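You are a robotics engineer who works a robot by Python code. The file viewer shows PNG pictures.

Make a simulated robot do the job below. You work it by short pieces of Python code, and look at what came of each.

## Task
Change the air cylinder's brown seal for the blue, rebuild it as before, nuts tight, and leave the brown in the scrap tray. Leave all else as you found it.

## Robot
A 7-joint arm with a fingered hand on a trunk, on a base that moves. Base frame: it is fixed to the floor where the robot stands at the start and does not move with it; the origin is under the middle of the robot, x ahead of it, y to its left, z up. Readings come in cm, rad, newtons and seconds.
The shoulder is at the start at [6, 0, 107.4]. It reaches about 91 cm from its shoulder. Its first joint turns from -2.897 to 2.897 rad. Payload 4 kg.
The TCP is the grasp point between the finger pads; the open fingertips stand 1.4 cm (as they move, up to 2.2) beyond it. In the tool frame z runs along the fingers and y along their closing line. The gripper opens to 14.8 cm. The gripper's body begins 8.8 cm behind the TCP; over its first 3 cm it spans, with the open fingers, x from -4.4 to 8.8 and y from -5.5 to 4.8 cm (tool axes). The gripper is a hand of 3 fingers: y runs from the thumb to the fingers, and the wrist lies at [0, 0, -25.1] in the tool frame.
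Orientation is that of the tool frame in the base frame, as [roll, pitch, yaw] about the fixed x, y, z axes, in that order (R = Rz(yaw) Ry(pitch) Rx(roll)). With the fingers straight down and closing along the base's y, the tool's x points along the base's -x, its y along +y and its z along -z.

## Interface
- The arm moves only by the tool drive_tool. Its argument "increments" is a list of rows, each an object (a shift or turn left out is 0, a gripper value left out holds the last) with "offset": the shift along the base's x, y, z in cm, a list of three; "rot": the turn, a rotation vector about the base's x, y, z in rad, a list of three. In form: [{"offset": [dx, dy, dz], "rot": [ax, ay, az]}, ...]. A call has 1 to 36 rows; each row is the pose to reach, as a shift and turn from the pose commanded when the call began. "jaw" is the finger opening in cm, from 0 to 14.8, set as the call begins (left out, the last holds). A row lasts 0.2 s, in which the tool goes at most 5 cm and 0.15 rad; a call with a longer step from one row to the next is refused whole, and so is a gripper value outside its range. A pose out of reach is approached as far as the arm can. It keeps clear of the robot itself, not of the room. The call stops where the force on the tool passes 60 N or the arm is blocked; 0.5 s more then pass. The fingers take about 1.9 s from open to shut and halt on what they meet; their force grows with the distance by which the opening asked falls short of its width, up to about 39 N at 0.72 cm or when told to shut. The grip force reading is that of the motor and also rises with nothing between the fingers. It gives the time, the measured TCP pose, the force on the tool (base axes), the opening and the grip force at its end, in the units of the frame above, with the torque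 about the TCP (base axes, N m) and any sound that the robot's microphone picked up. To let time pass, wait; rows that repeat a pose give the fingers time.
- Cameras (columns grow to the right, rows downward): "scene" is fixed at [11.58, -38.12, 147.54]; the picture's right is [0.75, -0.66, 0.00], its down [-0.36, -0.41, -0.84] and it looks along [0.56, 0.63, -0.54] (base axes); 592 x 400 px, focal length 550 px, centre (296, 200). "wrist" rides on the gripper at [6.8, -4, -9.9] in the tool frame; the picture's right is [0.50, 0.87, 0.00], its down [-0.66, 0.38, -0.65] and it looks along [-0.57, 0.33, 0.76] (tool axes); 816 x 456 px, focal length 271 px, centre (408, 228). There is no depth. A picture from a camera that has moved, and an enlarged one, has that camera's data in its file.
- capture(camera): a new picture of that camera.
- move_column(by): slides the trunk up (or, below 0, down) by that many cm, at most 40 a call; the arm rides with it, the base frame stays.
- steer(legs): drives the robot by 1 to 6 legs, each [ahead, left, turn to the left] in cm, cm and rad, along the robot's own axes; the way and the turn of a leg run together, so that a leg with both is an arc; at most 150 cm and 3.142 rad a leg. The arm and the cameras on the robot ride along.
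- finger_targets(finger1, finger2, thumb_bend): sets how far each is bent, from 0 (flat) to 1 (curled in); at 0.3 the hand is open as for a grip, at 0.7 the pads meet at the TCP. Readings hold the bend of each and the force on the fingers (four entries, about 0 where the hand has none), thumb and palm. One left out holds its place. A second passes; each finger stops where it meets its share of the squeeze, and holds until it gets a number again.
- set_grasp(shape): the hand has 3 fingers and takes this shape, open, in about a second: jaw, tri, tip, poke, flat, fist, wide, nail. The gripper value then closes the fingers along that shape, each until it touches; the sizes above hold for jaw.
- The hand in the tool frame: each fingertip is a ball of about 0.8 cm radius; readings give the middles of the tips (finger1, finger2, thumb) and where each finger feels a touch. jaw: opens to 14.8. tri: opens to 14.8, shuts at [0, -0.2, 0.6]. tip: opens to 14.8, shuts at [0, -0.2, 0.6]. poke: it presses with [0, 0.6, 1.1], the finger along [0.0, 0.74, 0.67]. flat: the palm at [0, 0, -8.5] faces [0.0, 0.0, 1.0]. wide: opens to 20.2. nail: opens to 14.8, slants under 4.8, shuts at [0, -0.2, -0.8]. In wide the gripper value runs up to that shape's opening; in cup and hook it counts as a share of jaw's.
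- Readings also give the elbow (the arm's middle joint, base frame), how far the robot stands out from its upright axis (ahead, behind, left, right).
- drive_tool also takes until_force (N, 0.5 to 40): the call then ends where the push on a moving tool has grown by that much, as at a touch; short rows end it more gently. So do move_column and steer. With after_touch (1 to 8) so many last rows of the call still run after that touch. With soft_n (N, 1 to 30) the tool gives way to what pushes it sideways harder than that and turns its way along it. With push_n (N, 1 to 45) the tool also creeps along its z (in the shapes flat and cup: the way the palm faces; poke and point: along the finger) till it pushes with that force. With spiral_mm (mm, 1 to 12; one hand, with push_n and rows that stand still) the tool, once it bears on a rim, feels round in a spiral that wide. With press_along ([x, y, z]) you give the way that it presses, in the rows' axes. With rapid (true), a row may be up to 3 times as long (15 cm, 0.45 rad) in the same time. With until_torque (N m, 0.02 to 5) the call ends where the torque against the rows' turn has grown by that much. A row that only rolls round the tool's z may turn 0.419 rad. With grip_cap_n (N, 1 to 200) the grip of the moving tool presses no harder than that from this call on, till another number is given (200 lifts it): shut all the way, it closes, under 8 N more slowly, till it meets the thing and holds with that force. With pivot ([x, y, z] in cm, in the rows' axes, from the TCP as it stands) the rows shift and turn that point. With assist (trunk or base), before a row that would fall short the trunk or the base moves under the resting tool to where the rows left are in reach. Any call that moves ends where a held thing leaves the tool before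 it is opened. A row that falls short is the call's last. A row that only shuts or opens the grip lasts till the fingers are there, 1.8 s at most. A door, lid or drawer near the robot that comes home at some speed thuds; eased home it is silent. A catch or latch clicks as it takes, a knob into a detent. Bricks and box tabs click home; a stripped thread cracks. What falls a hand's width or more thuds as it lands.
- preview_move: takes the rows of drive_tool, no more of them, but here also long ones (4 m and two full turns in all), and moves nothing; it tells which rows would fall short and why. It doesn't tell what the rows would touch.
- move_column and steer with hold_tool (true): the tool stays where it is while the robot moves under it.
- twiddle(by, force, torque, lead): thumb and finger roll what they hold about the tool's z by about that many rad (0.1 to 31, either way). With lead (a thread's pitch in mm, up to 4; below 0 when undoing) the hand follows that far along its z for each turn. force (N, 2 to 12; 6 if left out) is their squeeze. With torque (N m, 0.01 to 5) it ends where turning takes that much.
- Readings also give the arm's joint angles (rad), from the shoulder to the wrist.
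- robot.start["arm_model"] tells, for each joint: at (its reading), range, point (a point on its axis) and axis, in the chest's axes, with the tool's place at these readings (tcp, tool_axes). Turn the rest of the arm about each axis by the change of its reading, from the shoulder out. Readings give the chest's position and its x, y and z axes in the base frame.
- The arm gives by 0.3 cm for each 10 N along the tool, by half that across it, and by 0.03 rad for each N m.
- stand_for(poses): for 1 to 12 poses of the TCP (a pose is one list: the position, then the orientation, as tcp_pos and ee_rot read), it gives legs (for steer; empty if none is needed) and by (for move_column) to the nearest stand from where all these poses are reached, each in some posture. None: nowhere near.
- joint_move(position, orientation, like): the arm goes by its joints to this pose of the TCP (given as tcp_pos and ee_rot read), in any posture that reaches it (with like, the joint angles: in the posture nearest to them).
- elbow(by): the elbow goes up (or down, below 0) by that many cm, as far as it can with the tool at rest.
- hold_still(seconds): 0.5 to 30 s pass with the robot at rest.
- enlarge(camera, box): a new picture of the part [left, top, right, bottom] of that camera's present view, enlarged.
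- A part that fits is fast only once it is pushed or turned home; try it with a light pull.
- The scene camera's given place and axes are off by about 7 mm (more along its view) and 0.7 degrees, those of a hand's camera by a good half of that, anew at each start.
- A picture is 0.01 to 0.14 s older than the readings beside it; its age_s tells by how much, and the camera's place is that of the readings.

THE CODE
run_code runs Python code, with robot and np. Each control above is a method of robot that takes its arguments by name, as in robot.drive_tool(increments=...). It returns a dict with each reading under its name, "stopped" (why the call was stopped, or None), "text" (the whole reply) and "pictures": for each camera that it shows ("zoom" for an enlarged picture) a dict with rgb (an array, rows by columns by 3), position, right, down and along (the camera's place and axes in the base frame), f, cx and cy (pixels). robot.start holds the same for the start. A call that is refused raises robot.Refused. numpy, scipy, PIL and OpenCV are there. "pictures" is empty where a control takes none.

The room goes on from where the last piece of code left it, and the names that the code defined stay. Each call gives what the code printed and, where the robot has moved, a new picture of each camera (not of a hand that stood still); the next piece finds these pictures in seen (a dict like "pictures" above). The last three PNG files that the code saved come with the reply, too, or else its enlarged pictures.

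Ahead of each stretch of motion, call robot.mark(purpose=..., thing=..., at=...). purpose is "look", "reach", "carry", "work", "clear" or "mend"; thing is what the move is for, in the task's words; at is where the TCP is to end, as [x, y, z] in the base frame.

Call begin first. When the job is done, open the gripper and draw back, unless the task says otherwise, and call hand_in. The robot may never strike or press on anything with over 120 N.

Request:
begin()

```text
The code runs in /workdir/runs/start0.
time: 0.0
tcp_pos: [42.69, -16.84, 114.72]
ee_rot: [-3.141, 0.001, 3.141]
ft_force: [0.5, -0.5, -0.6]
torque: [-0.02, 0.01, -0.04]
finger_gap: 14.78
finger_force: 0.0
shape: jaw
bend: [0.3, 0.3, 0.3]
finger forces: [0.0, 0.1, 0.0, 0.0, 0.0, 0.1]
fingertips: [[7.08, 4.08, 0.6], [-7.09, 4.06, 0.58], [0.0, -8.12, 0.59]]
joint angles: [0.232, 0.131, -0.223, 1.569, 0.03, 1.445, -2.028]
elbow: [13.59, -2.54, 140.21]
trunk travel left (down, up): [-50.9, 8.1]
robot x, y, heading: [-0.03, -0.15, -0.007]
stands out: [51.1, 28.5, 32.9, 26.1]
chest position: [0.06, 0.02, 107.26]
chest axes: [[1.0, 0.0, 0.0], [0.0, 1.0, 0.0], [0.0, 0.0, 1.0]]
at 0 s; pictures: scene, wrist
```

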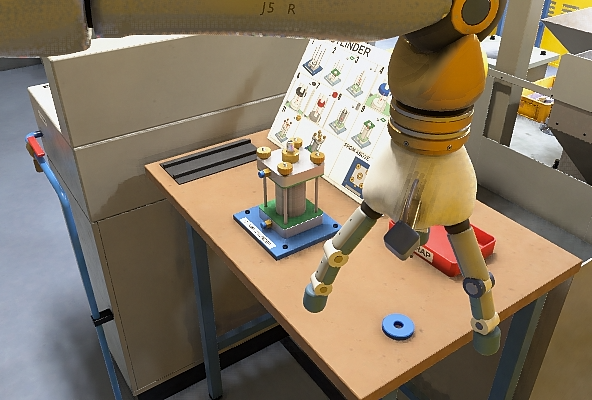

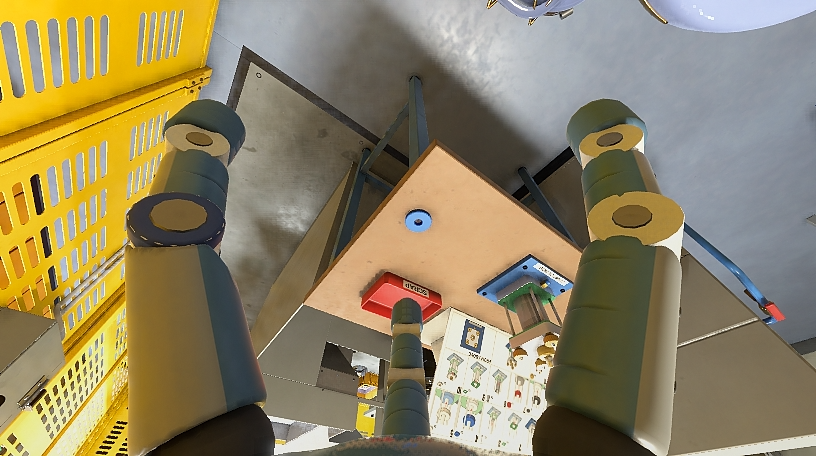

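```python
import numpy as np, cv2
from PIL import Image
print(robot.start.keys())
for k,v in robot.start.items():
    if k!='pictures': print(k, v)
for c,p in robot.start['pictures'].items():
    print(c, {k:v for k,v in p.items() if k!='rgb'})
r=robot.enlarge(camera='scene', box=[260,30,410,210])
r=robot.enlarge(camera='scene', box=[220,125,360,265])
r=robot.enlarge(camera='wrist', box=[420,300,570,450])
```

```text
dict_keys(['stopped', 'text', 'time', 'tcp_pos', 'ee_rot', 'ft_force', 'torque', 'finger_gap', 'finger_force', 'shape', 'bend', 'finger forces', 'fingertips', 'joint angles', 'elbow', 'trunk travel left (down, up)', 'robot x, y, heading', 'stands out', 'chest position', 'chest axes', 'pictures', 'arm_model'])
stopped None
text time: 0.0
tcp_pos: [42.69, -16.84, 114.72]
ee_rot: [-3.141, 0.001, 3.141]
ft_force: [0.5, -0.5, -0.6]
torque: [-0.02, 0.01, -0.04]
finger_gap: 14.78
finger_force: 0.0
shape: jaw
bend: [0.3, 0.3, 0.3]
finger forces: [0.0, 0.1, 0.0, 0.0, 0.0, 0.1]
fingertips: [[7.08, 4.08, 0.6], [-7.09, 4.06, 0.58], [0.0, -8.12, 0.59]]
joint angles: [0.232, 0.131, -0.223, 1.569, 0.03, 1.445, -2.028]
elbow: [13.59, -2.54, 140.21]
trunk travel left (down, up): [-50.9, 8.1]
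robot x, y, heading: [-0.03, -0.15, -0.007]
stands out: [51.1, 28.5, 32.9, 26.1]
chest position: [0.06, 0.02, 107.26]
chest axes: [[1.0, 0.0, 0.0], [0.0, 1.0, 0.0], [0.0, 0.0, 1.0]]
time 0.0
tcp_pos [42.69, -16.84, 114.72]
ee_rot [-3.141, 0.001, 3.141]
ft_force [0.5, -0.5, -0.6]
torque [-0.02, 0.01, -0.04]
finger_gap 14.78
finger_force 0.0
shape jaw
bend [0.3, 0.3, 0.3]
finger forces [0.0, 0.1, 0.0, 0.0, 0.0, 0.1]
fingertips [[7.08, 4.08, 0.6], [-7.09, 4.06, 0.58], [0.0, -8.12, 0.59]]
joint angles [0.232, 0.131, -0.223, 1.569, 0.03, 1.445, -2.028]
elbow [13.59, -2.54, 140.21]
trunk travel left (down, up) [-50.9, 8.1]
robot x, y, heading [-0.03, -0.15, -0.007]
stands out [51.1, 28.5, 32.9, 26.1]
chest position [0.06, 0.02, 107.26]
chest axes [[1.0, 0.0, 0.0], [0.0, 1.0, 0.0], [0.0, 0.0, 1.0]]
arm_model {'at': [0.2323, 0.1316, -0.22358, 1.56835, 0.02932, 1.44478, -2.0286], 'range': [[-2.86234, 2.86234], [-1.46608, 2.05949], [-2.56563, 2.56563], [0.03491, 2.56563], [-2.86234, 2.86234], [-2.00713, 2.00713], [-3.00197, 3.00197]], 'point': [[6.0, 0.0, -16.17], [6.0, 0.0, 0.02], [7.29, -0.31, 10.03], [13.54, -2.62, 32.92], [23.21, -7.26, 35.24], [42.78, -16.9, 32.48], [42.78, -16.91, 25.48]], 'axis': [[0.0, 0.0, -1.0], [0.2302, 0.9731, 0.0], [0.1276, -0.0302, 0.9914], [0.4384, 0.8983, -0.029], [0.89, -0.4384, -0.1255], [0.4419, 0.8971, 0.0], [0.0001, -0.0001, -1.0]], 'slides': [False, False, False, False, False, False, False], 'tcp': [42.78, -16.91, 7.42], 'tool_axes': [[-1.0, -0.0002, -0.0001], [-0.0002, 1.0, -0.0001], [0.0001, -0.0001, -1.0]]}
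scene {'position': array([ 11.58, -38.12, 147.54]), 'right': array([ 0.749 , -0.6626,  0.    ]), 'down': array([-0.3588, -0.4056, -0.8407]), 'along': array([ 0.557 ,  0.6297, -0.5415]), 'f': 549.5, 'cx': 296.0, 'cy': 200.0, 'age_s': 0.023}
wrist {'position': array([ 36.08, -20.93, 124.55]), 'right': array([-5.004e-01,  8.658e-01, -4.000e-04]), 'down': array([0.6544, 0.3785, 0.6546]), 'along': array([ 0.5669,  0.3272, -0.756 ]), 'f': 271.3, 'cx': 408.0, 'cy': 228.0, 'age_s': 0.022}
at 0 s; pictures: 002_zoom.png, 003_zoom.png, 004_zoom.png
```

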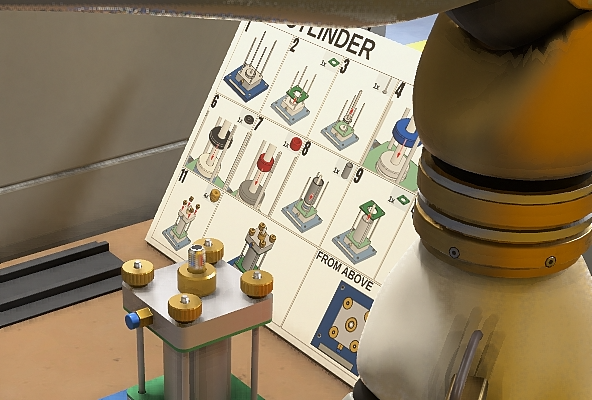

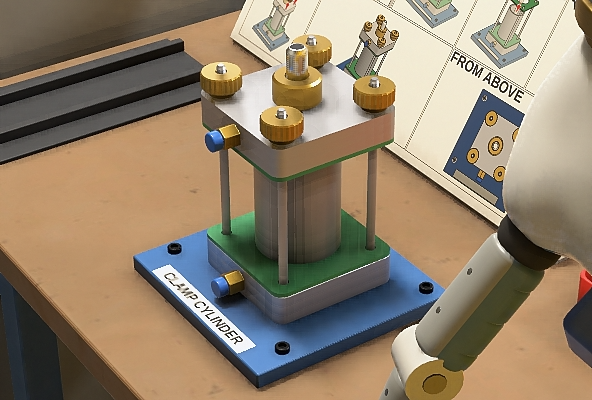

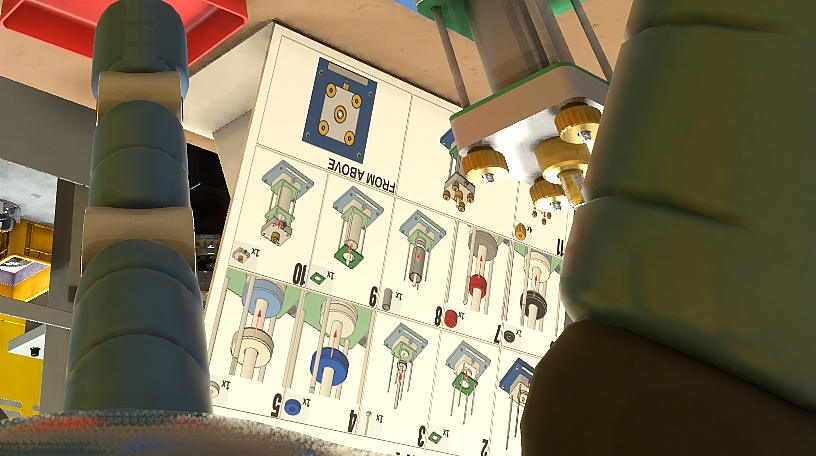

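```python
def zoom(cam, box, name=None, rot=False):
    r=robot.enlarge(camera=cam, box=box)
    p=r['pictures']['zoom']
    if name:
        im=p['rgb']
        if rot: im=im[::-1,::-1]
        Image.fromarray(np.ascontiguousarray(im)).save(name)
    return p
a=zoom('wrist',[425,370,561,446],'a.png',True)
b=zoom('scene',[280,40,379,107],'b.png')
c=zoom('scene',[270,85,369,152],'c.png')
```

```text
at 0 s; pictures: a.png, b.png, c.png
```

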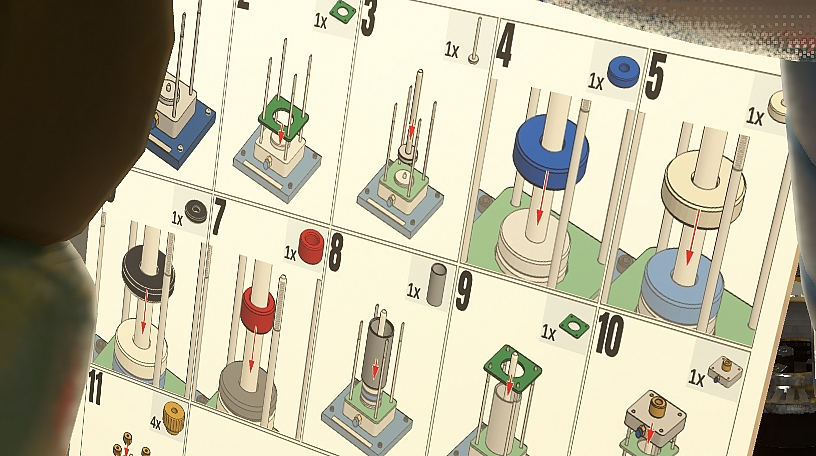

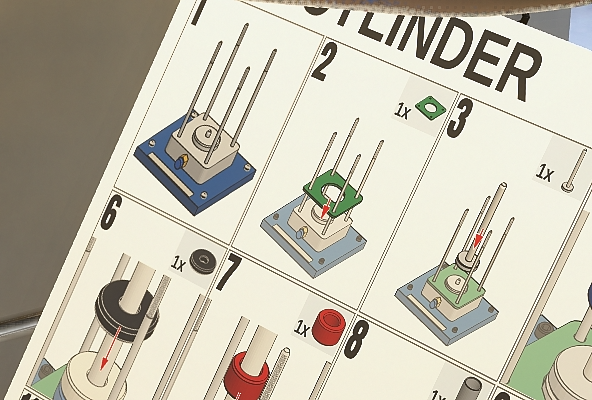

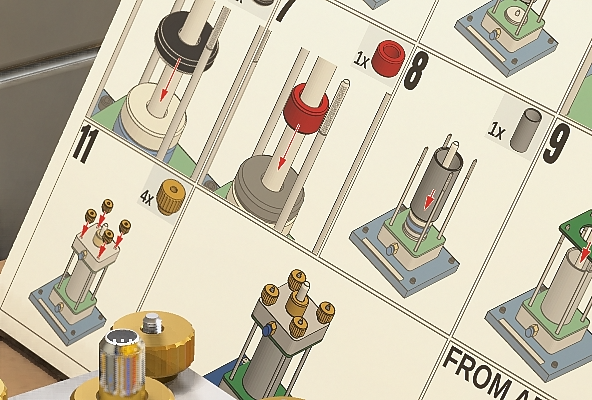

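```python
S0=robot.start['pictures']['scene']; W0=robot.start['pictures']['wrist']
z1=zoom('scene',[240,132,339,199],'a.png')
z2=zoom('scene',[225,190,345,271],'b.png')
z3=zoom('wrist',[456,245,592,321+0],'c.png')
for z in (z1,z2,z3): print({k:v for k,v in z.items() if k!='rgb'})
```

```text
{'position': array([ 11.58, -38.12, 147.54]), 'right': array([ 0.749 , -0.6626,  0.    ]), 'down': array([-0.3588, -0.4056, -0.8407]), 'along': array([ 0.557 ,  0.6297, -0.5415]), 'f': 3280.6, 'cx': 334.8, 'cy': 406.0, 'age_s': 0.023}
{'position': array([ 11.58, -38.12, 147.54]), 'right': array([ 0.749 , -0.6626,  0.    ]), 'down': array([-0.3588, -0.4056, -0.8407]), 'along': array([ 0.557 ,  0.6297, -0.5415]), 'f': 2710.8, 'cx': 350.3, 'cy': 49.5, 'age_s': 0.023}
{'position': array([ 36.08, -20.93, 124.55]), 'right': array([-5.004e-01,  8.658e-01, -4.000e-04]), 'down': array([0.6544, 0.3785, 0.6546]), 'along': array([ 0.5669,  0.3272, -0.756 ]), 'f': 1627.7, 'cx': -288.0, 'cy': -102.0, 'age_s': 0.022}
at 0 s; pictures: a.png, b.png, c.png
```

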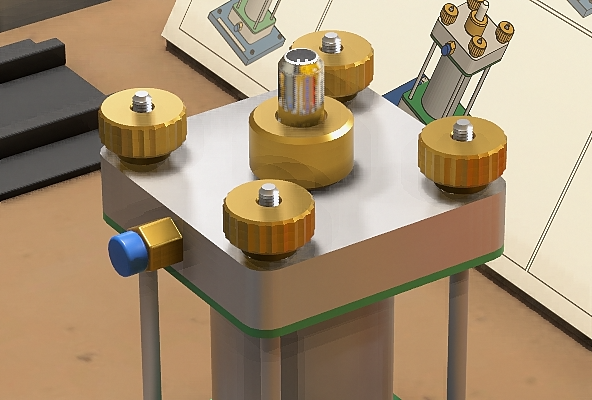

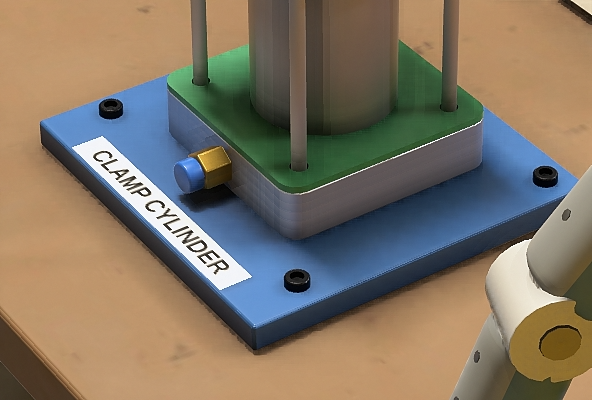

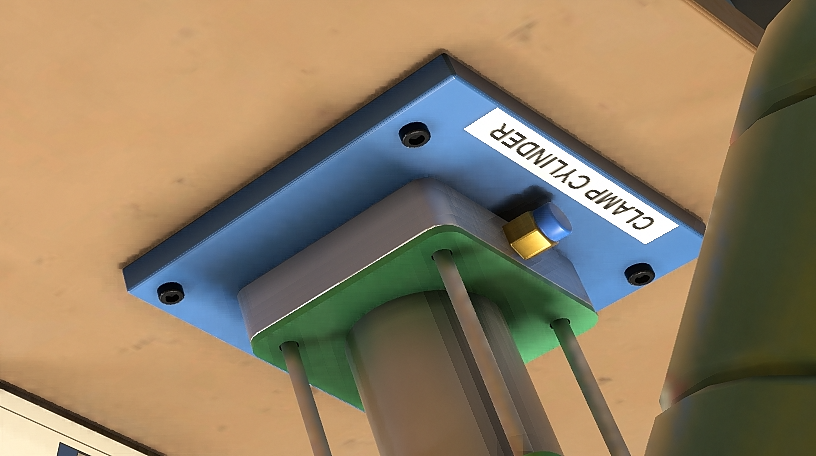

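```python
z4=zoom('wrist',[456,305,592,381],'a.png')
z5=zoom('scene',[350,295,449,362],'b.png')
z6=zoom('scene',[140,120,290,221],'c.png')
for z in (z4,z5,z6): print({k:v for k,v in z.items() if k!='rgb'})
```

```text
{'position': array([ 36.08, -20.93, 124.55]), 'right': array([-5.004e-01,  8.658e-01, -4.000e-04]), 'down': array([0.6544, 0.3785, 0.6546]), 'along': array([ 0.5669,  0.3272, -0.756 ]), 'f': 1627.7, 'cx': -288.0, 'cy': -462.0, 'age_s': 0.022}
{'position': array([ 11.58, -38.12, 147.54]), 'right': array([ 0.749 , -0.6626,  0.    ]), 'down': array([-0.3588, -0.4056, -0.8407]), 'along': array([ 0.557 ,  0.6297, -0.5415]), 'f': 3280.6, 'cx': -321.9, 'cy': -567.2, 'age_s': 0.023}
{'position': array([ 11.58, -38.12, 147.54]), 'right': array([ 0.749 , -0.6626,  0.    ]), 'down': array([-0.3588, -0.4056, -0.8407]), 'along': array([ 0.557 ,  0.6297, -0.5415]), 'f': 2168.7, 'cx': 615.7, 'cy': 316.4, 'age_s': 0.023}
at 0 s; pictures: a.png, b.png, c.png
```

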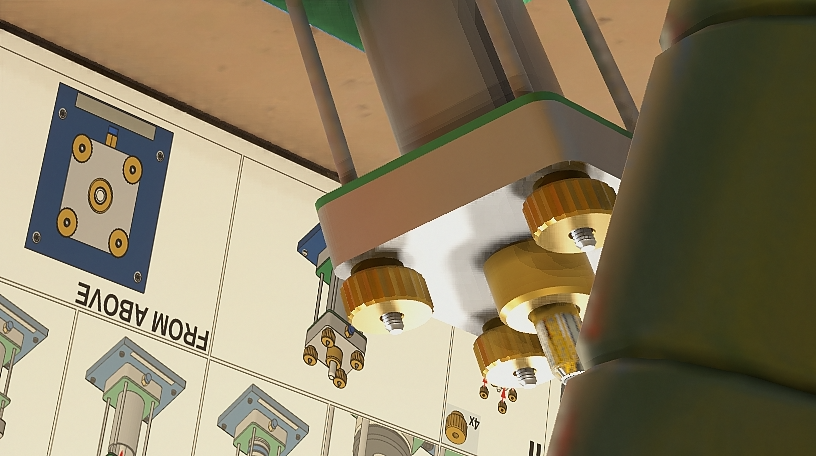

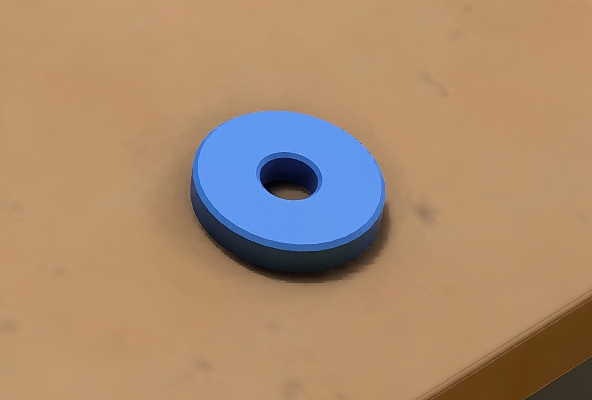

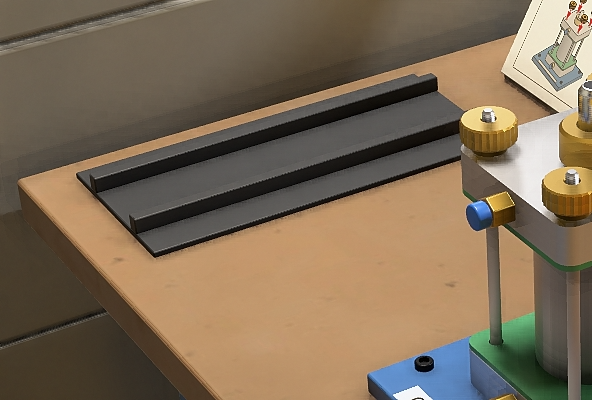

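```python
def ray(p,u,v):
    d=p['along']+p['right']*(u-p['cx'])/p['f']+p['down']*(v-p['cy'])/p['f']
    return np.array(p['position'],float), d/np.linalg.norm(d)
def tri(*obs):
    A=np.zeros((3,3));b=np.zeros(3);rs=[]
    for p,u,v in obs:
        o,d=ray(p,u,v);M=np.eye(3)-np.outer(d,d);A+=M;b+=M@o;rs.append((o,d))
    x=np.linalg.solve(A,b)
    return x,[round(float(np.linalg.norm(np.cross(x-o,d))),2) for o,d in rs]
def onz(p,u,v,z):
    o,d=ray(p,u,v);return o+d*(z-o[2])/d[2]
def proj(p,x):
    d=np.array(x,float)-p['position'];z=d@p['along']
    return np.array([p['cx']+p['f']*(d@p['right'])/z,p['cy']+p['f']*(d@p['down'])/z])
np.set_printoptions(precision=2,suppress=True,linewidth=150)
print('studR',tri((z1,463,122),(z4,394,327)))
print('studF',tri((z1,268,187),(z4,586,245)))
print('studB',tri((z1,331,36),(z4,527,382)))
print('bolt1',tri((z2,111,104),(z3,639,277)))
print('bolt2',tri((z2,296,276),(z3,415,137)))
print('bolt3',tri((z2,545,172),(z3,171,296)))
print('platecorner',tri((z2,254,330),(z3,453,75)))
print('rodbase F',tri((z2,299,168),(z3,443,254)))
print('rodbase R',tri((z2,450,108),(z3,290,345)))
print('rodbase L',tri((z2,200,83),(z3,560,323)))
z7=zoom('wrist',[350,183,486,259],'a.png')
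z8=zoom('wrist',[330,255,466,331],'b.png')
z9=zoom('scene',[380,190,520,285],'c.png')
```

```text
studR (array([ 70.1 ,  22.76, 102.75]), [0.3, 0.3])
studF (array([ 63.17,  23.24, 102.93]), [0.26, 0.26])
studB (array([ 70.78,  29.32, 102.84]), [0.31, 0.31])
bolt1 (array([61.74, 32.53, 89.27]), [0.26, 0.26])
bolt2 (array([59.91, 19.38, 89.58]), [0.17, 0.17])
bolt3 (array([69.65, 17.02, 90.67]), [0.2, 0.2])
platecorner (array([57.36, 18.62, 89.11]), [0.07, 0.07])
rodbase F (array([62.04, 21.71, 91.98]), [0.15, 0.15])
rodbase R (array([67.91, 20.25, 92.6 ]), [0.21, 0.21])
rodbase L (array([63.21, 28.8 , 91.53]), [0.18, 0.18])
at 0 s; pictures: a.png, b.png, c.png
```

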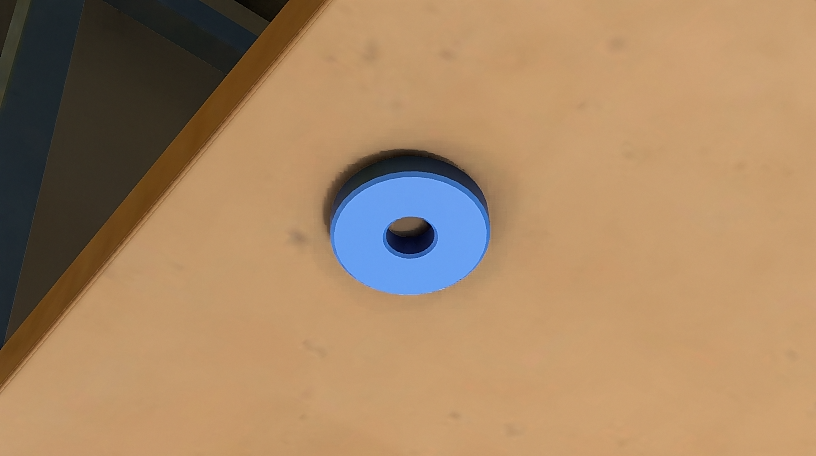

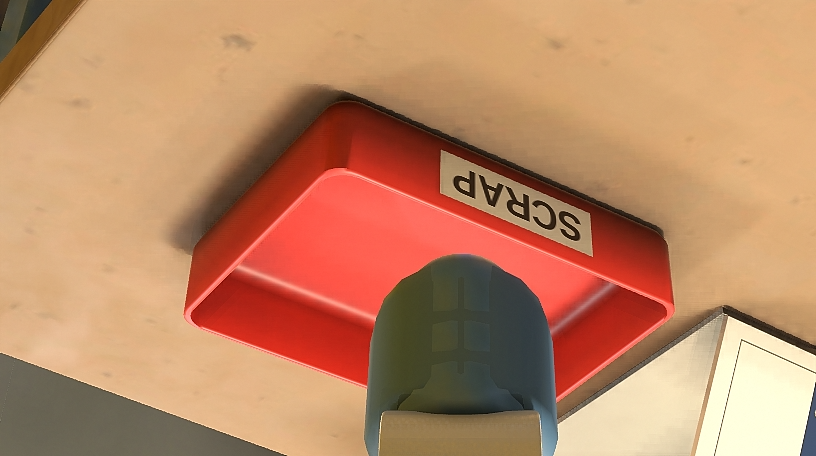

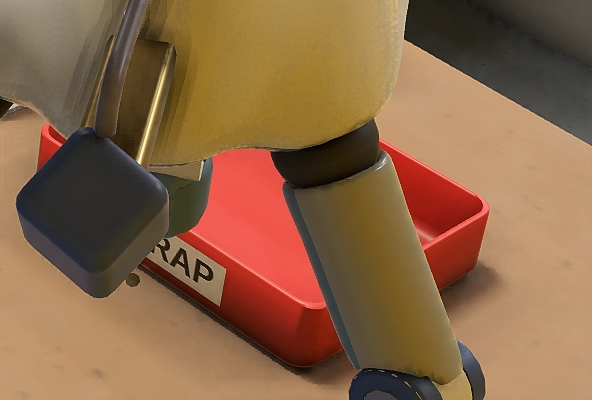

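```python
print('seal',tri((z5,289,176),(z7,410,237)))
print('tray corner',tri((z9,486,206),(z8,189,318)),tri((z9,316,304),(z8,335,171)))
print('table corner',tri((S0,581,264),(W0,303,302)))
for z in (85,87,89):
    print(z,'scene',[onz(S0,*uv,z)[:2] for uv in [(145,165),(360,399),(581,264),(275,129),(160,164),(180,184),(248,140)]])
    print(z,'wrist',[onz(W0,*uv,z)[:2] for uv in [(436,141),(303,302),(580,250)]])
    print('  seal',onz(z5,289,176,z+0.8),onz(z7,410,237,z+.8), np.linalg.norm(onz(z7,331,234,z+.8)-onz(z7,490,234,z+.8)))
h1=zoom('scene',[280,130,540,370],'a.png')
Image.fromarray(cv2.resize(W0['rgb'],None,fx=2,fy=2,interpolation=cv2.INTER_CUBIC)).save('b.png')
Image.fromarray(cv2.resize(S0['rgb'],None,fx=2.5,fy=2.5,interpolation=cv2.INTER_CUBIC)).save('c.png')
```

```text
seal (array([61.68, -4.21, 87.83]), [0.13, 0.13])
tray corner (array([93.78, -1.15, 86.08]), [0.07, 0.07]) (array([83.85,  0.58, 84.61]), [0.1, 0.1])
table corner (array([101.13, -14.4 ,  84.37]), [0.18, 0.18])
85 scene [array([59.52, 69.24]), array([49.6 , -8.13]), array([ 99.97, -14.76]), array([94.62, 64.09]), array([62.38, 67.34]), array([61.09, 56.4 ]), array([85.39, 63.66])]
85 wrist [array([48.58, -8.84]), array([100.41, -14.4 ]), array([53.11, 30.07])]
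  seal [63.47 -3.16 85.8 ] [63.01 -3.17 85.8 ] 4.912688576467803
87 scene [array([57.99, 65.8 ]), array([48.39, -9.09]), array([ 97.14, -15.51]), array([91.96, 60.82]), array([60.76, 63.97]), array([59.51, 53.38]), array([83.03, 60.41])]
87 wrist [array([47.95, -9.46]), array([ 97.16, -14.73]), array([52.25, 27.49])]
  seal [61.79 -4.3  87.8 ] [61.62 -4.09 87.8 ] 4.659130456392046
89 scene [array([56.45, 62.37]), array([ 47.17, -10.05]), array([ 94.31, -16.26]), array([89.3 , 57.55]), array([59.13, 60.6 ]), array([57.93, 50.35]), array([80.67, 57.15])]
89 wrist [array([ 47.32, -10.07]), array([ 93.91, -15.06]), array([51.38, 24.91])]
  seal [60.11 -5.43 89.8 ] [60.23 -5.01 89.8 ] 4.40557233631629
at 0 s; pictures: a.png, b.png, c.png
```

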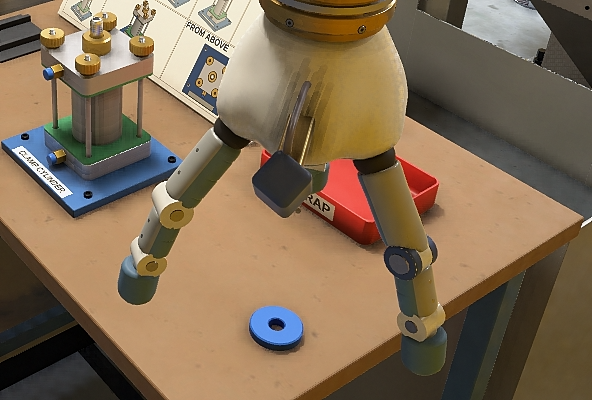

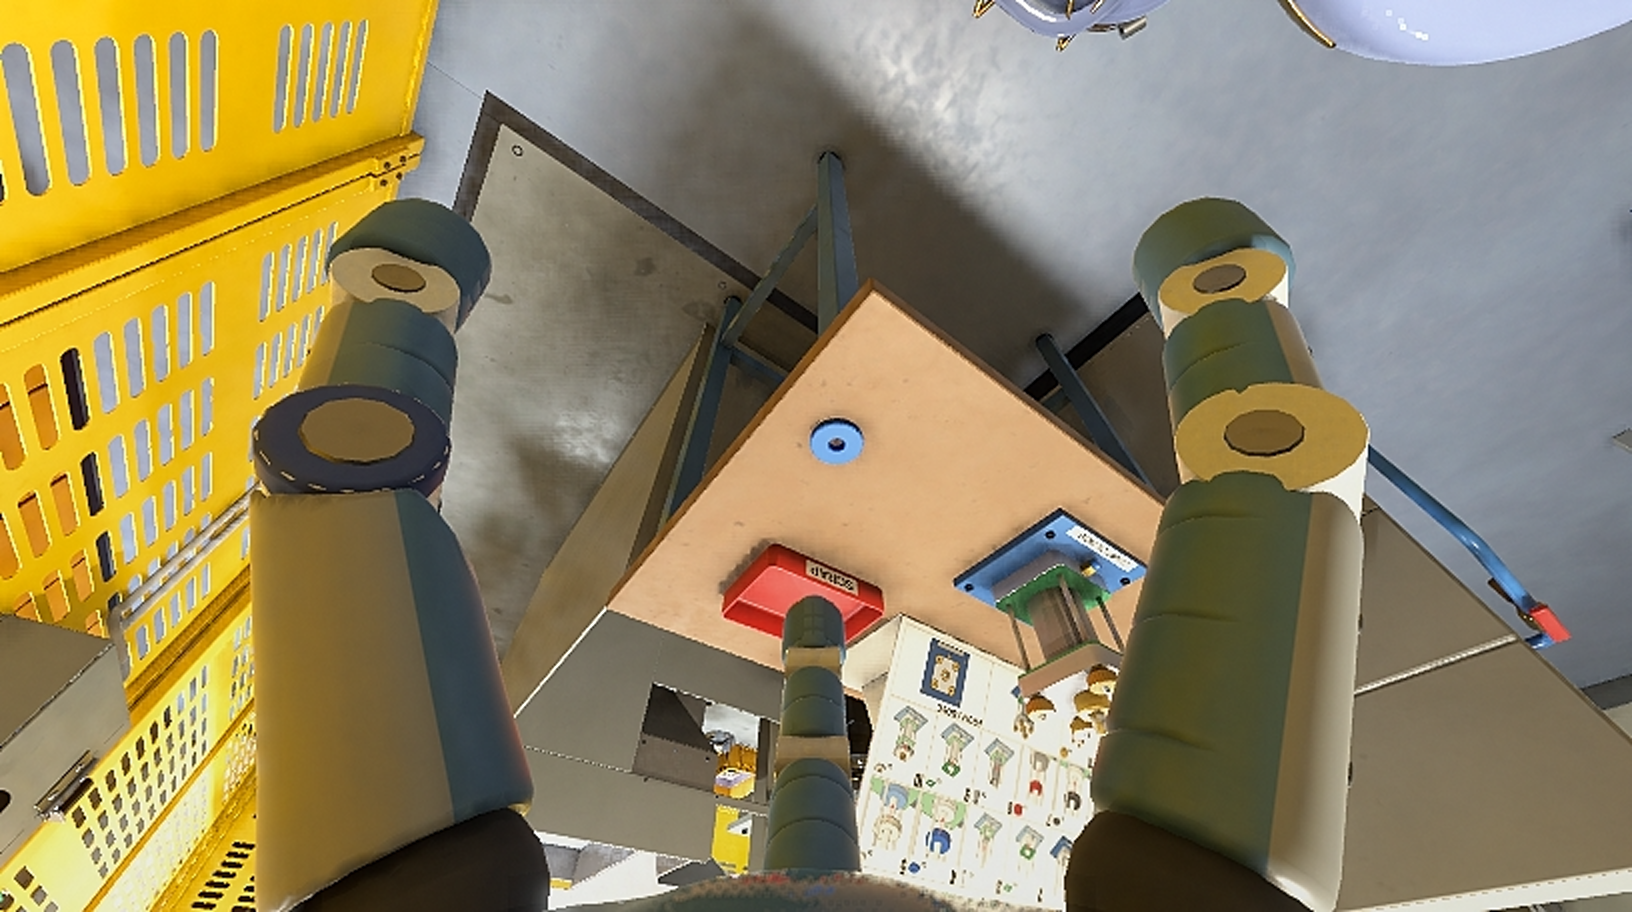

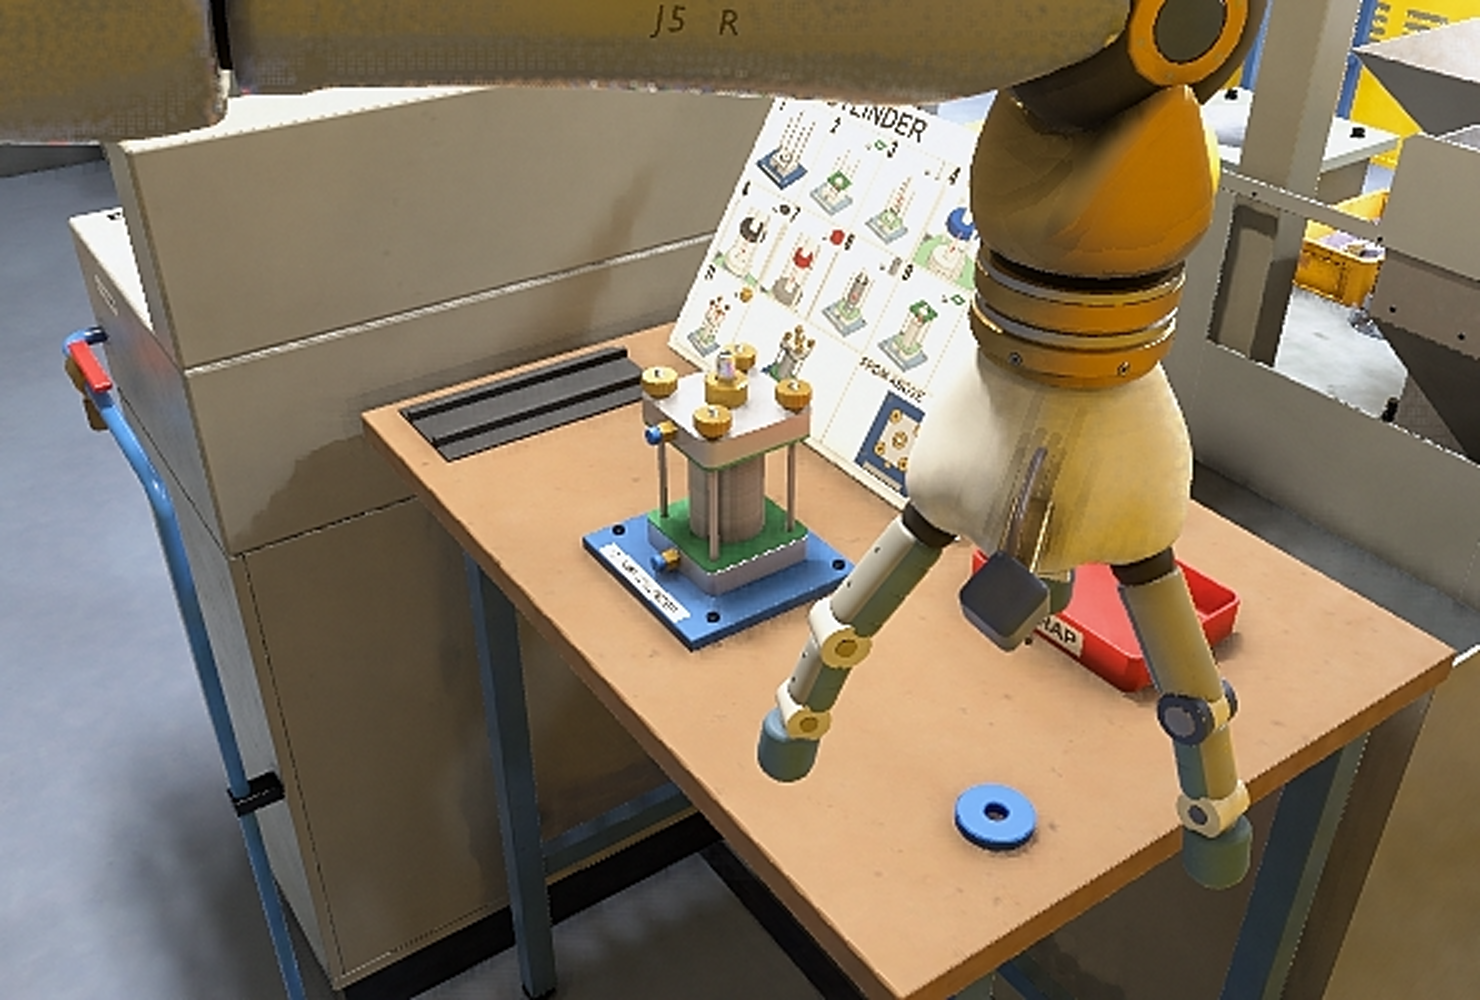

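```python
print('legs',onz(W0,415,78,0),onz(W0,522,170,0),onz(S0,215,397,0),onz(W0,366,150,0))
print('machine base',onz(S0,137,397,0),onz(S0,270,322,0), onz(W0,570,148,0))
for z in (10,20,30,60): print('robot body',z,onz(W0,730,32,z),onz(W0,660,20,z),onz(W0,815,14,z),onz(W0,530,24,z))
print('yellow cage',onz(W0,207,66,0),onz(W0,220,0,0))
for z in (85,):
    print('sheet bottom',onz(S0,267,139,z),onz(W0,451,308,z))
    print('tray',[onz(z8,*uv,z+3) for uv in [(335,171),(189,318),(672,310)]])
    print('rack',[onz(z6,*uv,z+.2) for uv in [(77,172),(156,254),(415,74)]])
    print('plate',[onz(z2,*uv,z+1.2) for uv in [(41,123),(254,330)]],[onz(z3,*uv,z+1.2) for uv in [(453,75),(128,291)]])
for z in (98,99,100,101,102,103):
    P=[onz(z1,*uv,z) for uv in [(141,95),(268,187),(463,122),(331,36)]]
    print(z,np.mean(P,0),[round(np.linalg.norm(P[i]-P[(i+1)%4]),2) for i in range(4)], onz(z4,394,327,z),P[2])
print(robot.stand_for(poses=[[69,29,118,np.pi,0,np.pi],[63,-3,86,np.pi,0,np.pi],[87,5,90,np.pi,0,np.pi],[72,60,88,np.pi,0,np.pi]])['text'])
```

```text
legs [57.49 -5.3   0.  ] [66.2  63.87  0.  ] [67.24 63.75  0.  ] [96.26 -9.8   0.  ]
machine base [48.63 80.21  0.  ] [101.12  77.58   0.  ] [45.94 75.19  0.  ]
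robot body 10 [-10.49  79.83  10.  ] [-0.3  55.65 10.  ] [-26.91  98.53  10.  ] [22.3 18.7 10. ]
robot body 20 [-6.42 71.03 20.  ] [ 2.87 48.97 20.  ] [-21.41  88.1   20.  ] [23.5  15.24 20.  ]
robot body 30 [-2.36 62.23 30.  ] [ 6.05 42.28 30.  ] [-15.91  77.67  30.  ] [24.71 11.78 30.  ]
robot body 60 [ 9.84 35.85 60.  ] [15.58 22.23 60.  ] [ 0.58 46.39 60.  ] [28.31  1.4  60.  ]
yellow cage [ 95.49 -79.62  -0.  ] [ 70.77 -77.28   0.  ]
sheet bottom [89.35 60.91 85.  ] [83.88 19.53 85.  ]
tray [array([79.66, -1.31, 88.  ]), array([90.99, -2.07, 88.  ]), array([80.87, 14.28, 88.  ])]
rack [array([62.28, 67.33, 85.2 ]), array([60.81, 56.1 , 85.2 ]), array([85.1 , 64.45, 85.2 ])]
plate [array([61.78, 37.35, 86.2 ]), array([59.72, 21.54, 86.2 ])] [array([59.05, 21.76, 86.2 ]), array([74.36, 20.1 , 86.2 ])]
98 [73.53 33.58 98.  ] [np.float64(7.52), np.float64(7.56), np.float64(7.52), np.float64(7.56)] [76.88 31.91 98.  ] [76.83 29.41 98.  ]
99 [72.28 32.14 99.  ] [np.float64(7.37), np.float64(7.41), np.float64(7.37), np.float64(7.41)] [75.35 29.92 99.  ] [75.51 28.05 99.  ]
100 [ 71.03  30.69 100.  ] [np.float64(7.22), np.float64(7.26), np.float64(7.22), np.float64(7.26)] [ 73.81  27.93 100.  ] [ 74.19  26.68 100.  ]
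101 [ 69.78  29.24 101.  ] [np.float64(7.07), np.float64(7.1), np.float64(7.07), np.float64(7.11)] [ 72.27  25.94 101.  ] [ 72.88  25.32 101.  ]
102 [ 68.53  27.79 102.  ] [np.float64(6.91), np.float64(6.95), np.float64(6.92), np.float64(6.95)] [ 70.73  23.95 102.  ] [ 71.56  23.96 102.  ]
103 [ 67.28  26.35 103.  ] [np.float64(6.76), np.float64(6.8), np.float64(6.76), np.float64(6.8)] [ 69.2   21.96 103.  ] [ 70.24  22.59 103.  ]
legs: [[30.0, 22.5, 0.0]]
by: 0.0
at 0 s; pictures: scene, wrist
```

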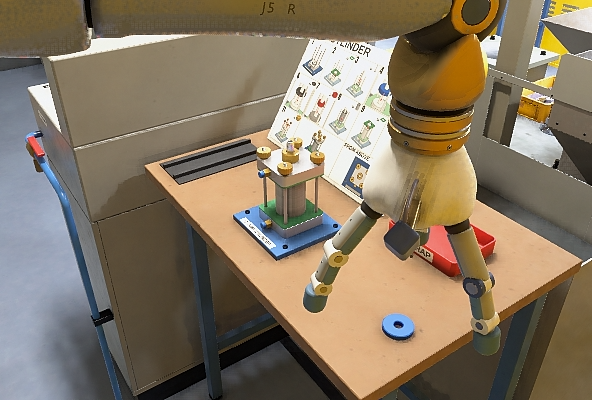

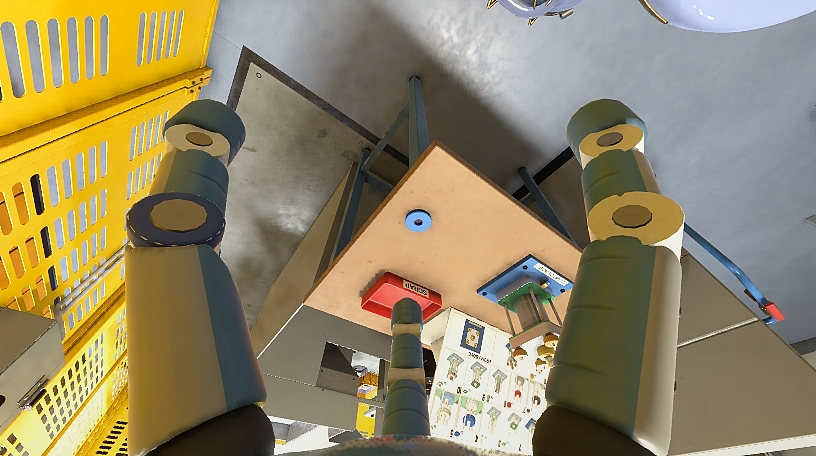

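```python
h=zoom('wrist',[470,0,816,193],'a.png')
```

```text
at 0 s; pictures: a.png
```

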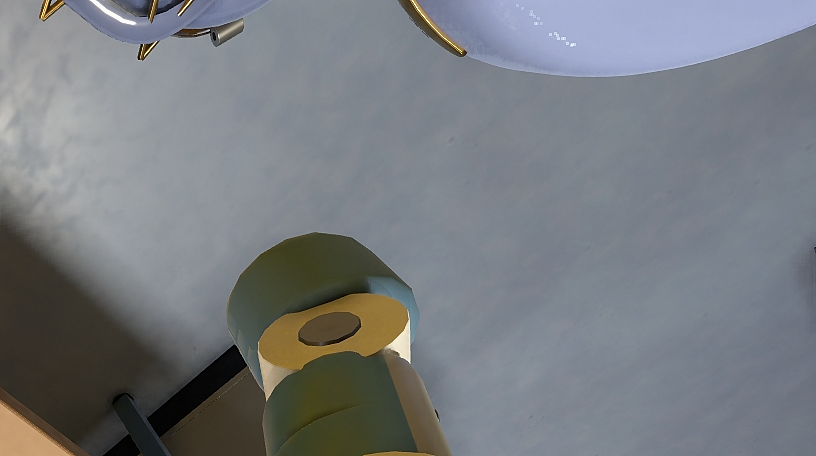

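```python
LOG=[]
def keep(tag,pics=None):
    pics=pics or seen
    LOG.append((tag,{k:dict(v) for k,v in pics.items()}))
robot.mark(purpose='reach',thing='air cylinder',at=[67.5,6,114.7])
r=robot.steer(legs=[[24.5,23.2,0.0]])
print(r['text'])
last=r
```

```text
time: 2.5
tcp_pos: [67.34, 5.53, 114.67]
ee_rot: [3.141, -0.002, 3.136]
ft_force: [-1.4, 0.2, -0.1]
torque: [0.0, -0.01, -0.01]
finger_gap: 14.78
finger_force: 0.1
shape: jaw
bend: [0.3, 0.3, 0.3]
finger forces: [0.0, 0.0, 0.1, 0.1, 0.1, 0.1]
fingertips: [[7.08, 4.08, 0.6], [-7.09, 4.06, 0.58], [0.0, -8.12, 0.59]]
joint angles: [0.232, 0.131, -0.223, 1.569, 0.03, 1.445, -2.028]
elbow: [38.04, 20.23, 140.32]
trunk travel left (down, up): [-50.9, 8.1]
robot x, y, heading: [24.76, 22.66, -0.002]
stands out: [51.1, 30.8, 32.9, 28.8]
chest position: [24.72, 22.8, 107.37]
chest axes: [[1.0, -0.0057, -0.0003], [0.0057, 1.0, -0.0002], [0.0003, 0.0002, 1.0]]
at 3 s; pictures: scene, wrist
```

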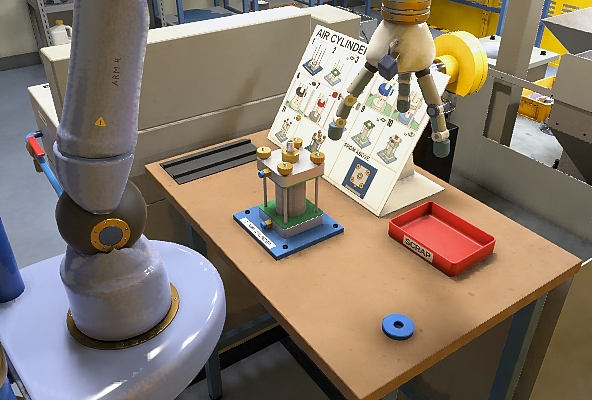

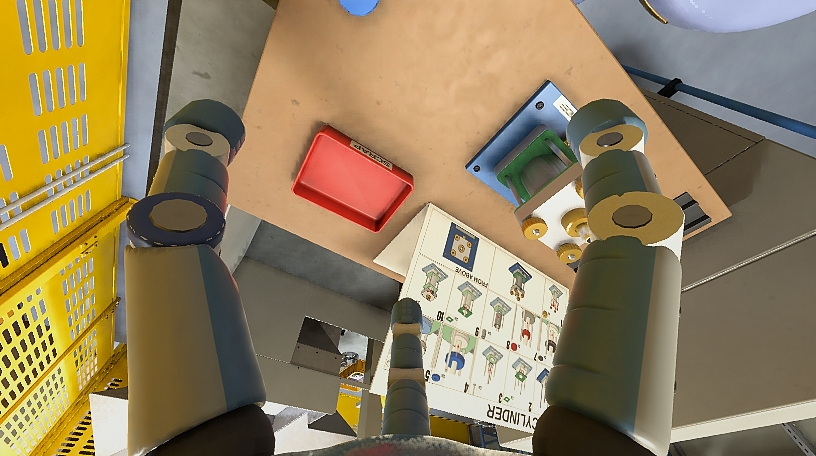

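```python
W1=seen['wrist'];S1=seen['scene'];keep('p1')
y1=zoom('wrist',[490,200,626,276],'a.png')
y2=zoom('wrist',[455,70,620,162],'b.png')
y3=zoom('wrist',[455,130,591,206],'c.png')
print({k:v for k,v in y1.items() if k!='rgb'})
```

```text
{'position': array([ 60.51,   1.69, 124.71]), 'right': array([-0.5 ,  0.87, -0.  ]), 'down': array([0.66, 0.38, 0.65]), 'along': array([ 0.57,  0.32, -0.76]), 'f': 1627.7, 'cx': -492.0, 'cy': 168.0, 'age_s': 0.043}
at 3 s; pictures: a.png, b.png, c.png
```

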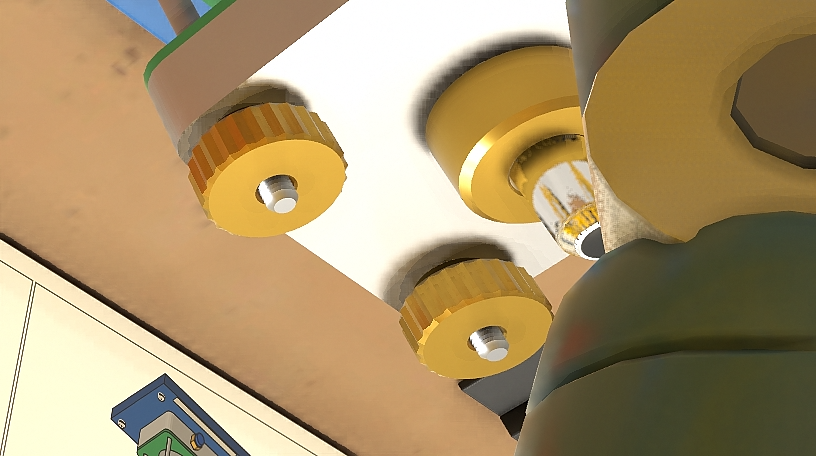

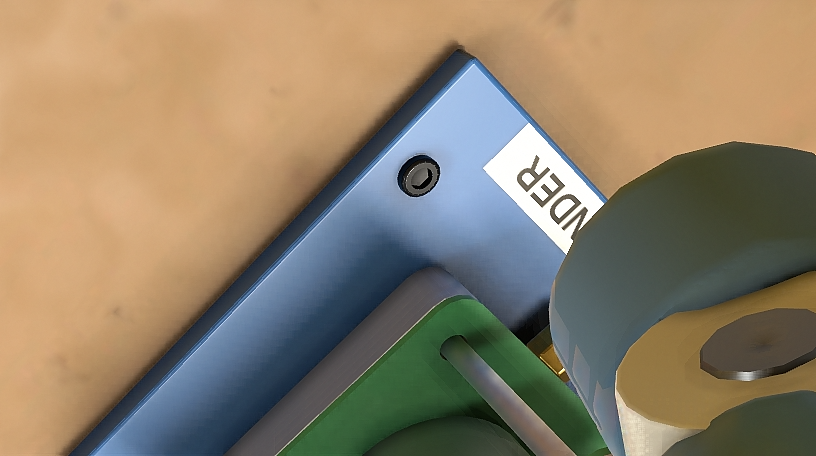

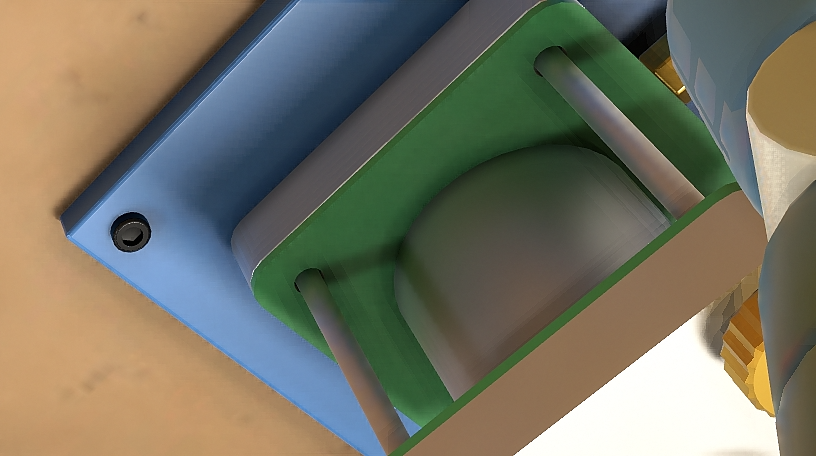

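```python
y4=zoom('scene',[300,40,480,162],'a.png')
y5=zoom('wrist',[260,115,470,240],'b.png')
y6=zoom('wrist',[410,255,576,348],'c.png',True)
```

```text
at 3 s; pictures: a.png, b.png, c.png
```

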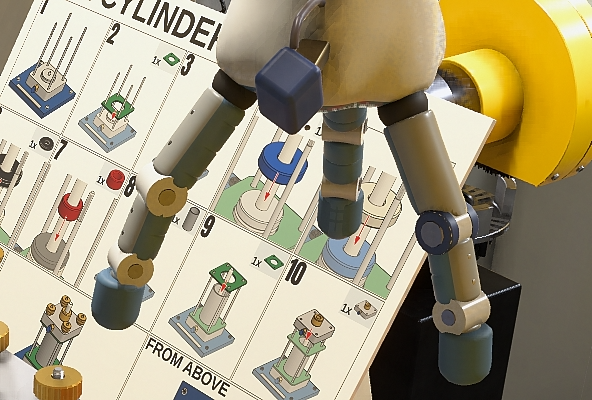

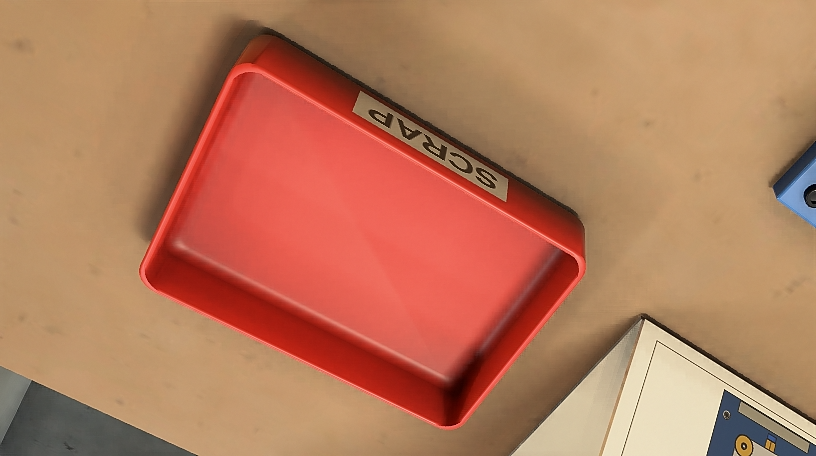

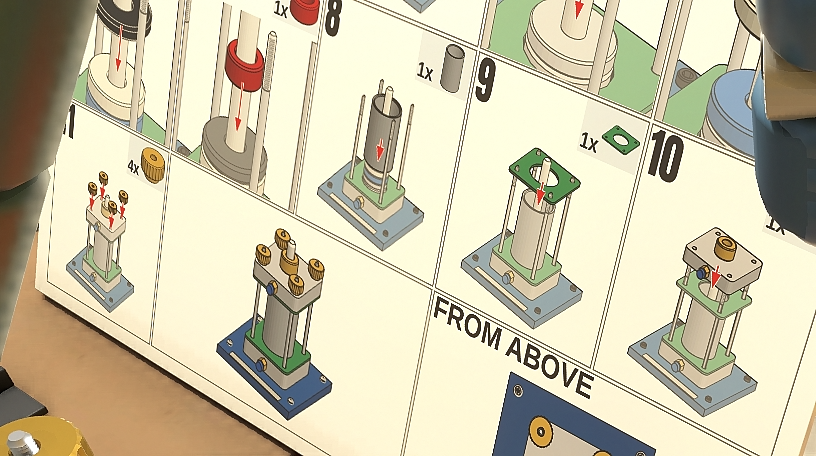

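```python
from scipy.spatial.transform import Rotation as Rot
from scipy.optimize import least_squares
OBS=[] # (name, pic, u, v, camkind, posekey)
def add(name,p,u,v,kind,key): OBS.append((name,{k:p[k] for k in p if k!='rgb'},u,v,kind,key))
for n,l in dict(studR=[(z1,463,121,'s'),(z4,394,327,0),(y1,285,205,1)],studB=[(z1,331,36,'s'),(z4,527,382,0),(y1,497,354,1)],
  studF=[(z1,268,187,'s'),(z4,586,245,0)],studL=[(z1,141,94,'s')],
  bolt2=[(z2,296,276,'s'),(z3,415,137,0),(y2,420,177,1)],bolt3=[(z2,545,172,'s'),(z3,171,296,0),(y3,132,235,1)],
  bolt1=[(z2,111,104,'s'),(z3,639,277,0)],cA=[(z2,254,330,'s'),(z3,453,75,0),(y2,474,62,1)],cB=[(z3,128,291,0),(y3,68,236,1)],
  rbF=[(z2,299,166,'s'),(z3,443,256,0),(y2,455,347,1)],rbR=[(z2,450,106,'s'),(z3,290,347,0),(y3,309,281,1)],
  seal=[(z5,289,176,'s'),(z7,410,237,0)],rodtop=[(z1,301,55,'s'),(y1,597,241,1)],
  tabc=[(S0,581,264,'s'),(W0,303,302,0)],tray1=[(z9,486,206,'s'),(z8,189,318,0),(y5,145,281,1)]).items():
    for p,u,v,k in l: add(n,p,u,v,'s' if k=='s' else 'w',k)
def corr(p,e):
    # e: dx,dy,dz, rx,ry,rz in camera axes
    A=np.array([p['right'],p['down'],p['along']]).T
    q=dict(p);q['position']=p['position']+A@e[:3]
    B=A@Rot.from_rotvec(e[3:]).as_matrix();q['right'],q['down'],q['along']=B.T
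    return q
def bundle(verbose=True):
    global ES,EW,PT,EP
    names=sorted({o[0] for o in OBS});keys=sorted({o[5] for o in OBS if o[4]=='w'},key=str)
    x0=[]
    for n in names:
        ob=[(o[1],o[2],o[3]) for o in OBS if o[0]==n]
        x0+=list(tri(*ob)[0] if len(ob)>1 else onz(*ob[0],101))
    def un(x):
        P={n:x[12+6*len(keys)+3*i:][:3] for i,n in enumerate(names)}
        return x[:6],x[6:12],{k:x[12+6*i:18+6*i] for i,k in enumerate(keys)},P
    def res(x):
        es,ew,ep,P=un(x);r=[]
        for n,p,u,v,kind,key in OBS:
            q=corr(p,es if kind=='s' else ew+ep[key])
            sc=p['f']/(549.5 if kind=='s' else 271.3)
            r+=list((proj(q,P[n])-[u,v])/(0.3*sc if sc>1.5 else 1.0)*(0.2 if n in('tray1','rodtop') else 1))
        r+=list(es/[.5,.5,.8,.008,.008,.008]);r+=list(ew/[.25,.25,.35,.005,.005,.005])
        for k in keys: r+=list(ep[k]/[.08,.08,.08,.0015,.0015,.0015])
        for grp in (['studR','studB','studF','studL'],['bolt1','bolt2','bolt3'],['cA','cB'],['rbF','rbR']):
            for a in grp[1:]: r.append((P[a][2]-P[grp[0]][2])/0.02)
        r+=list((P['rbF'][:2]-P['studF'][:2])/.03)+list((P['rbR'][:2]-P['studR'][:2])/.03)
        c=(P['studR']+P['studB']+P['studF']+P['studL'])/4
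        r+=list((P['rodtop'][:2]-c[:2])/.06)
        a=P['studR']-c
        for n in ('studB','studL','studF'):
            a=np.array([-a[1],a[0],0]);r+=list((P[n]-c-a)[:2]/.02)
        return np.array(r)
    s=least_squares(res,np.r_[np.zeros(12+6*len(keys)),x0],loss='soft_l1')
    ES,EW,EP,PT=un(s.x)
    cov=np.linalg.pinv(s.jac.T@s.jac);sd=np.sqrt(np.diag(cov));_,sew,_,SP=un(sd)
    if verbose:
        print('cost',s.cost,'ES',ES[:3],ES[3:]*1000,'EW',EW[:3],EW[3:]*1000,'sd',sew[:3],sew[3:]*1000)
        for n in names: print(n,PT[n],SP[n])
        r=res(s.x)[:2*len(OBS)].reshape(-1,2)
        print([(o[0],o[5],list(np.round(e,1))) for o,e in zip(OBS,r) if abs(e).max()>2])
bundle()
```

```text
cost 7.343034082957824 ES [ 0.08 -0.14 -0.38] [-1.35 -8.35 -6.28] EW [ 0.02 -0.03  0.08] [-1.96  1.64  1.67] sd [0.24 0.24 0.34] [2.83 3.3  3.24]
bolt1 [63.26 36.03 87.01] [0.36 0.41 0.39]
bolt2 [61.66 22.49 87.01] [0.33 0.34 0.39]
bolt3 [73.13 21.23 87.01] [0.35 0.35 0.39]
cA [59.   21.78 86.46] [0.32 0.34 0.39]
cB [74.17 20.08 86.46] [0.35 0.35 0.39]
rbF [64.27 25.48 89.22] [0.33 0.35 0.4 ]
rbR [71.21 24.7  89.22] [0.34 0.35 0.4 ]
rodtop [ 68.16  28.56 103.58] [0.34 0.37 0.4 ]
seal [62.25 -3.47 86.94] [0.83 0.59 1.12]
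studB [ 72.    31.65 101.88] [0.35 0.38 0.36]
studF [ 64.27  25.48 101.87] [0.33 0.35 0.36]
studL [ 65.06  32.43 101.87] [0.34 0.38 0.36]
studR [ 71.22  24.7  101.87] [0.34 0.35 0.36]
tabc [ 98.53 -14.45  86.07] [1.85 0.51 1.29]
tray1 [89.92 -2.22 88.78] [0.6  0.37 0.58]
[]
at 3 s; pictures: none, as the robot has not moved
```

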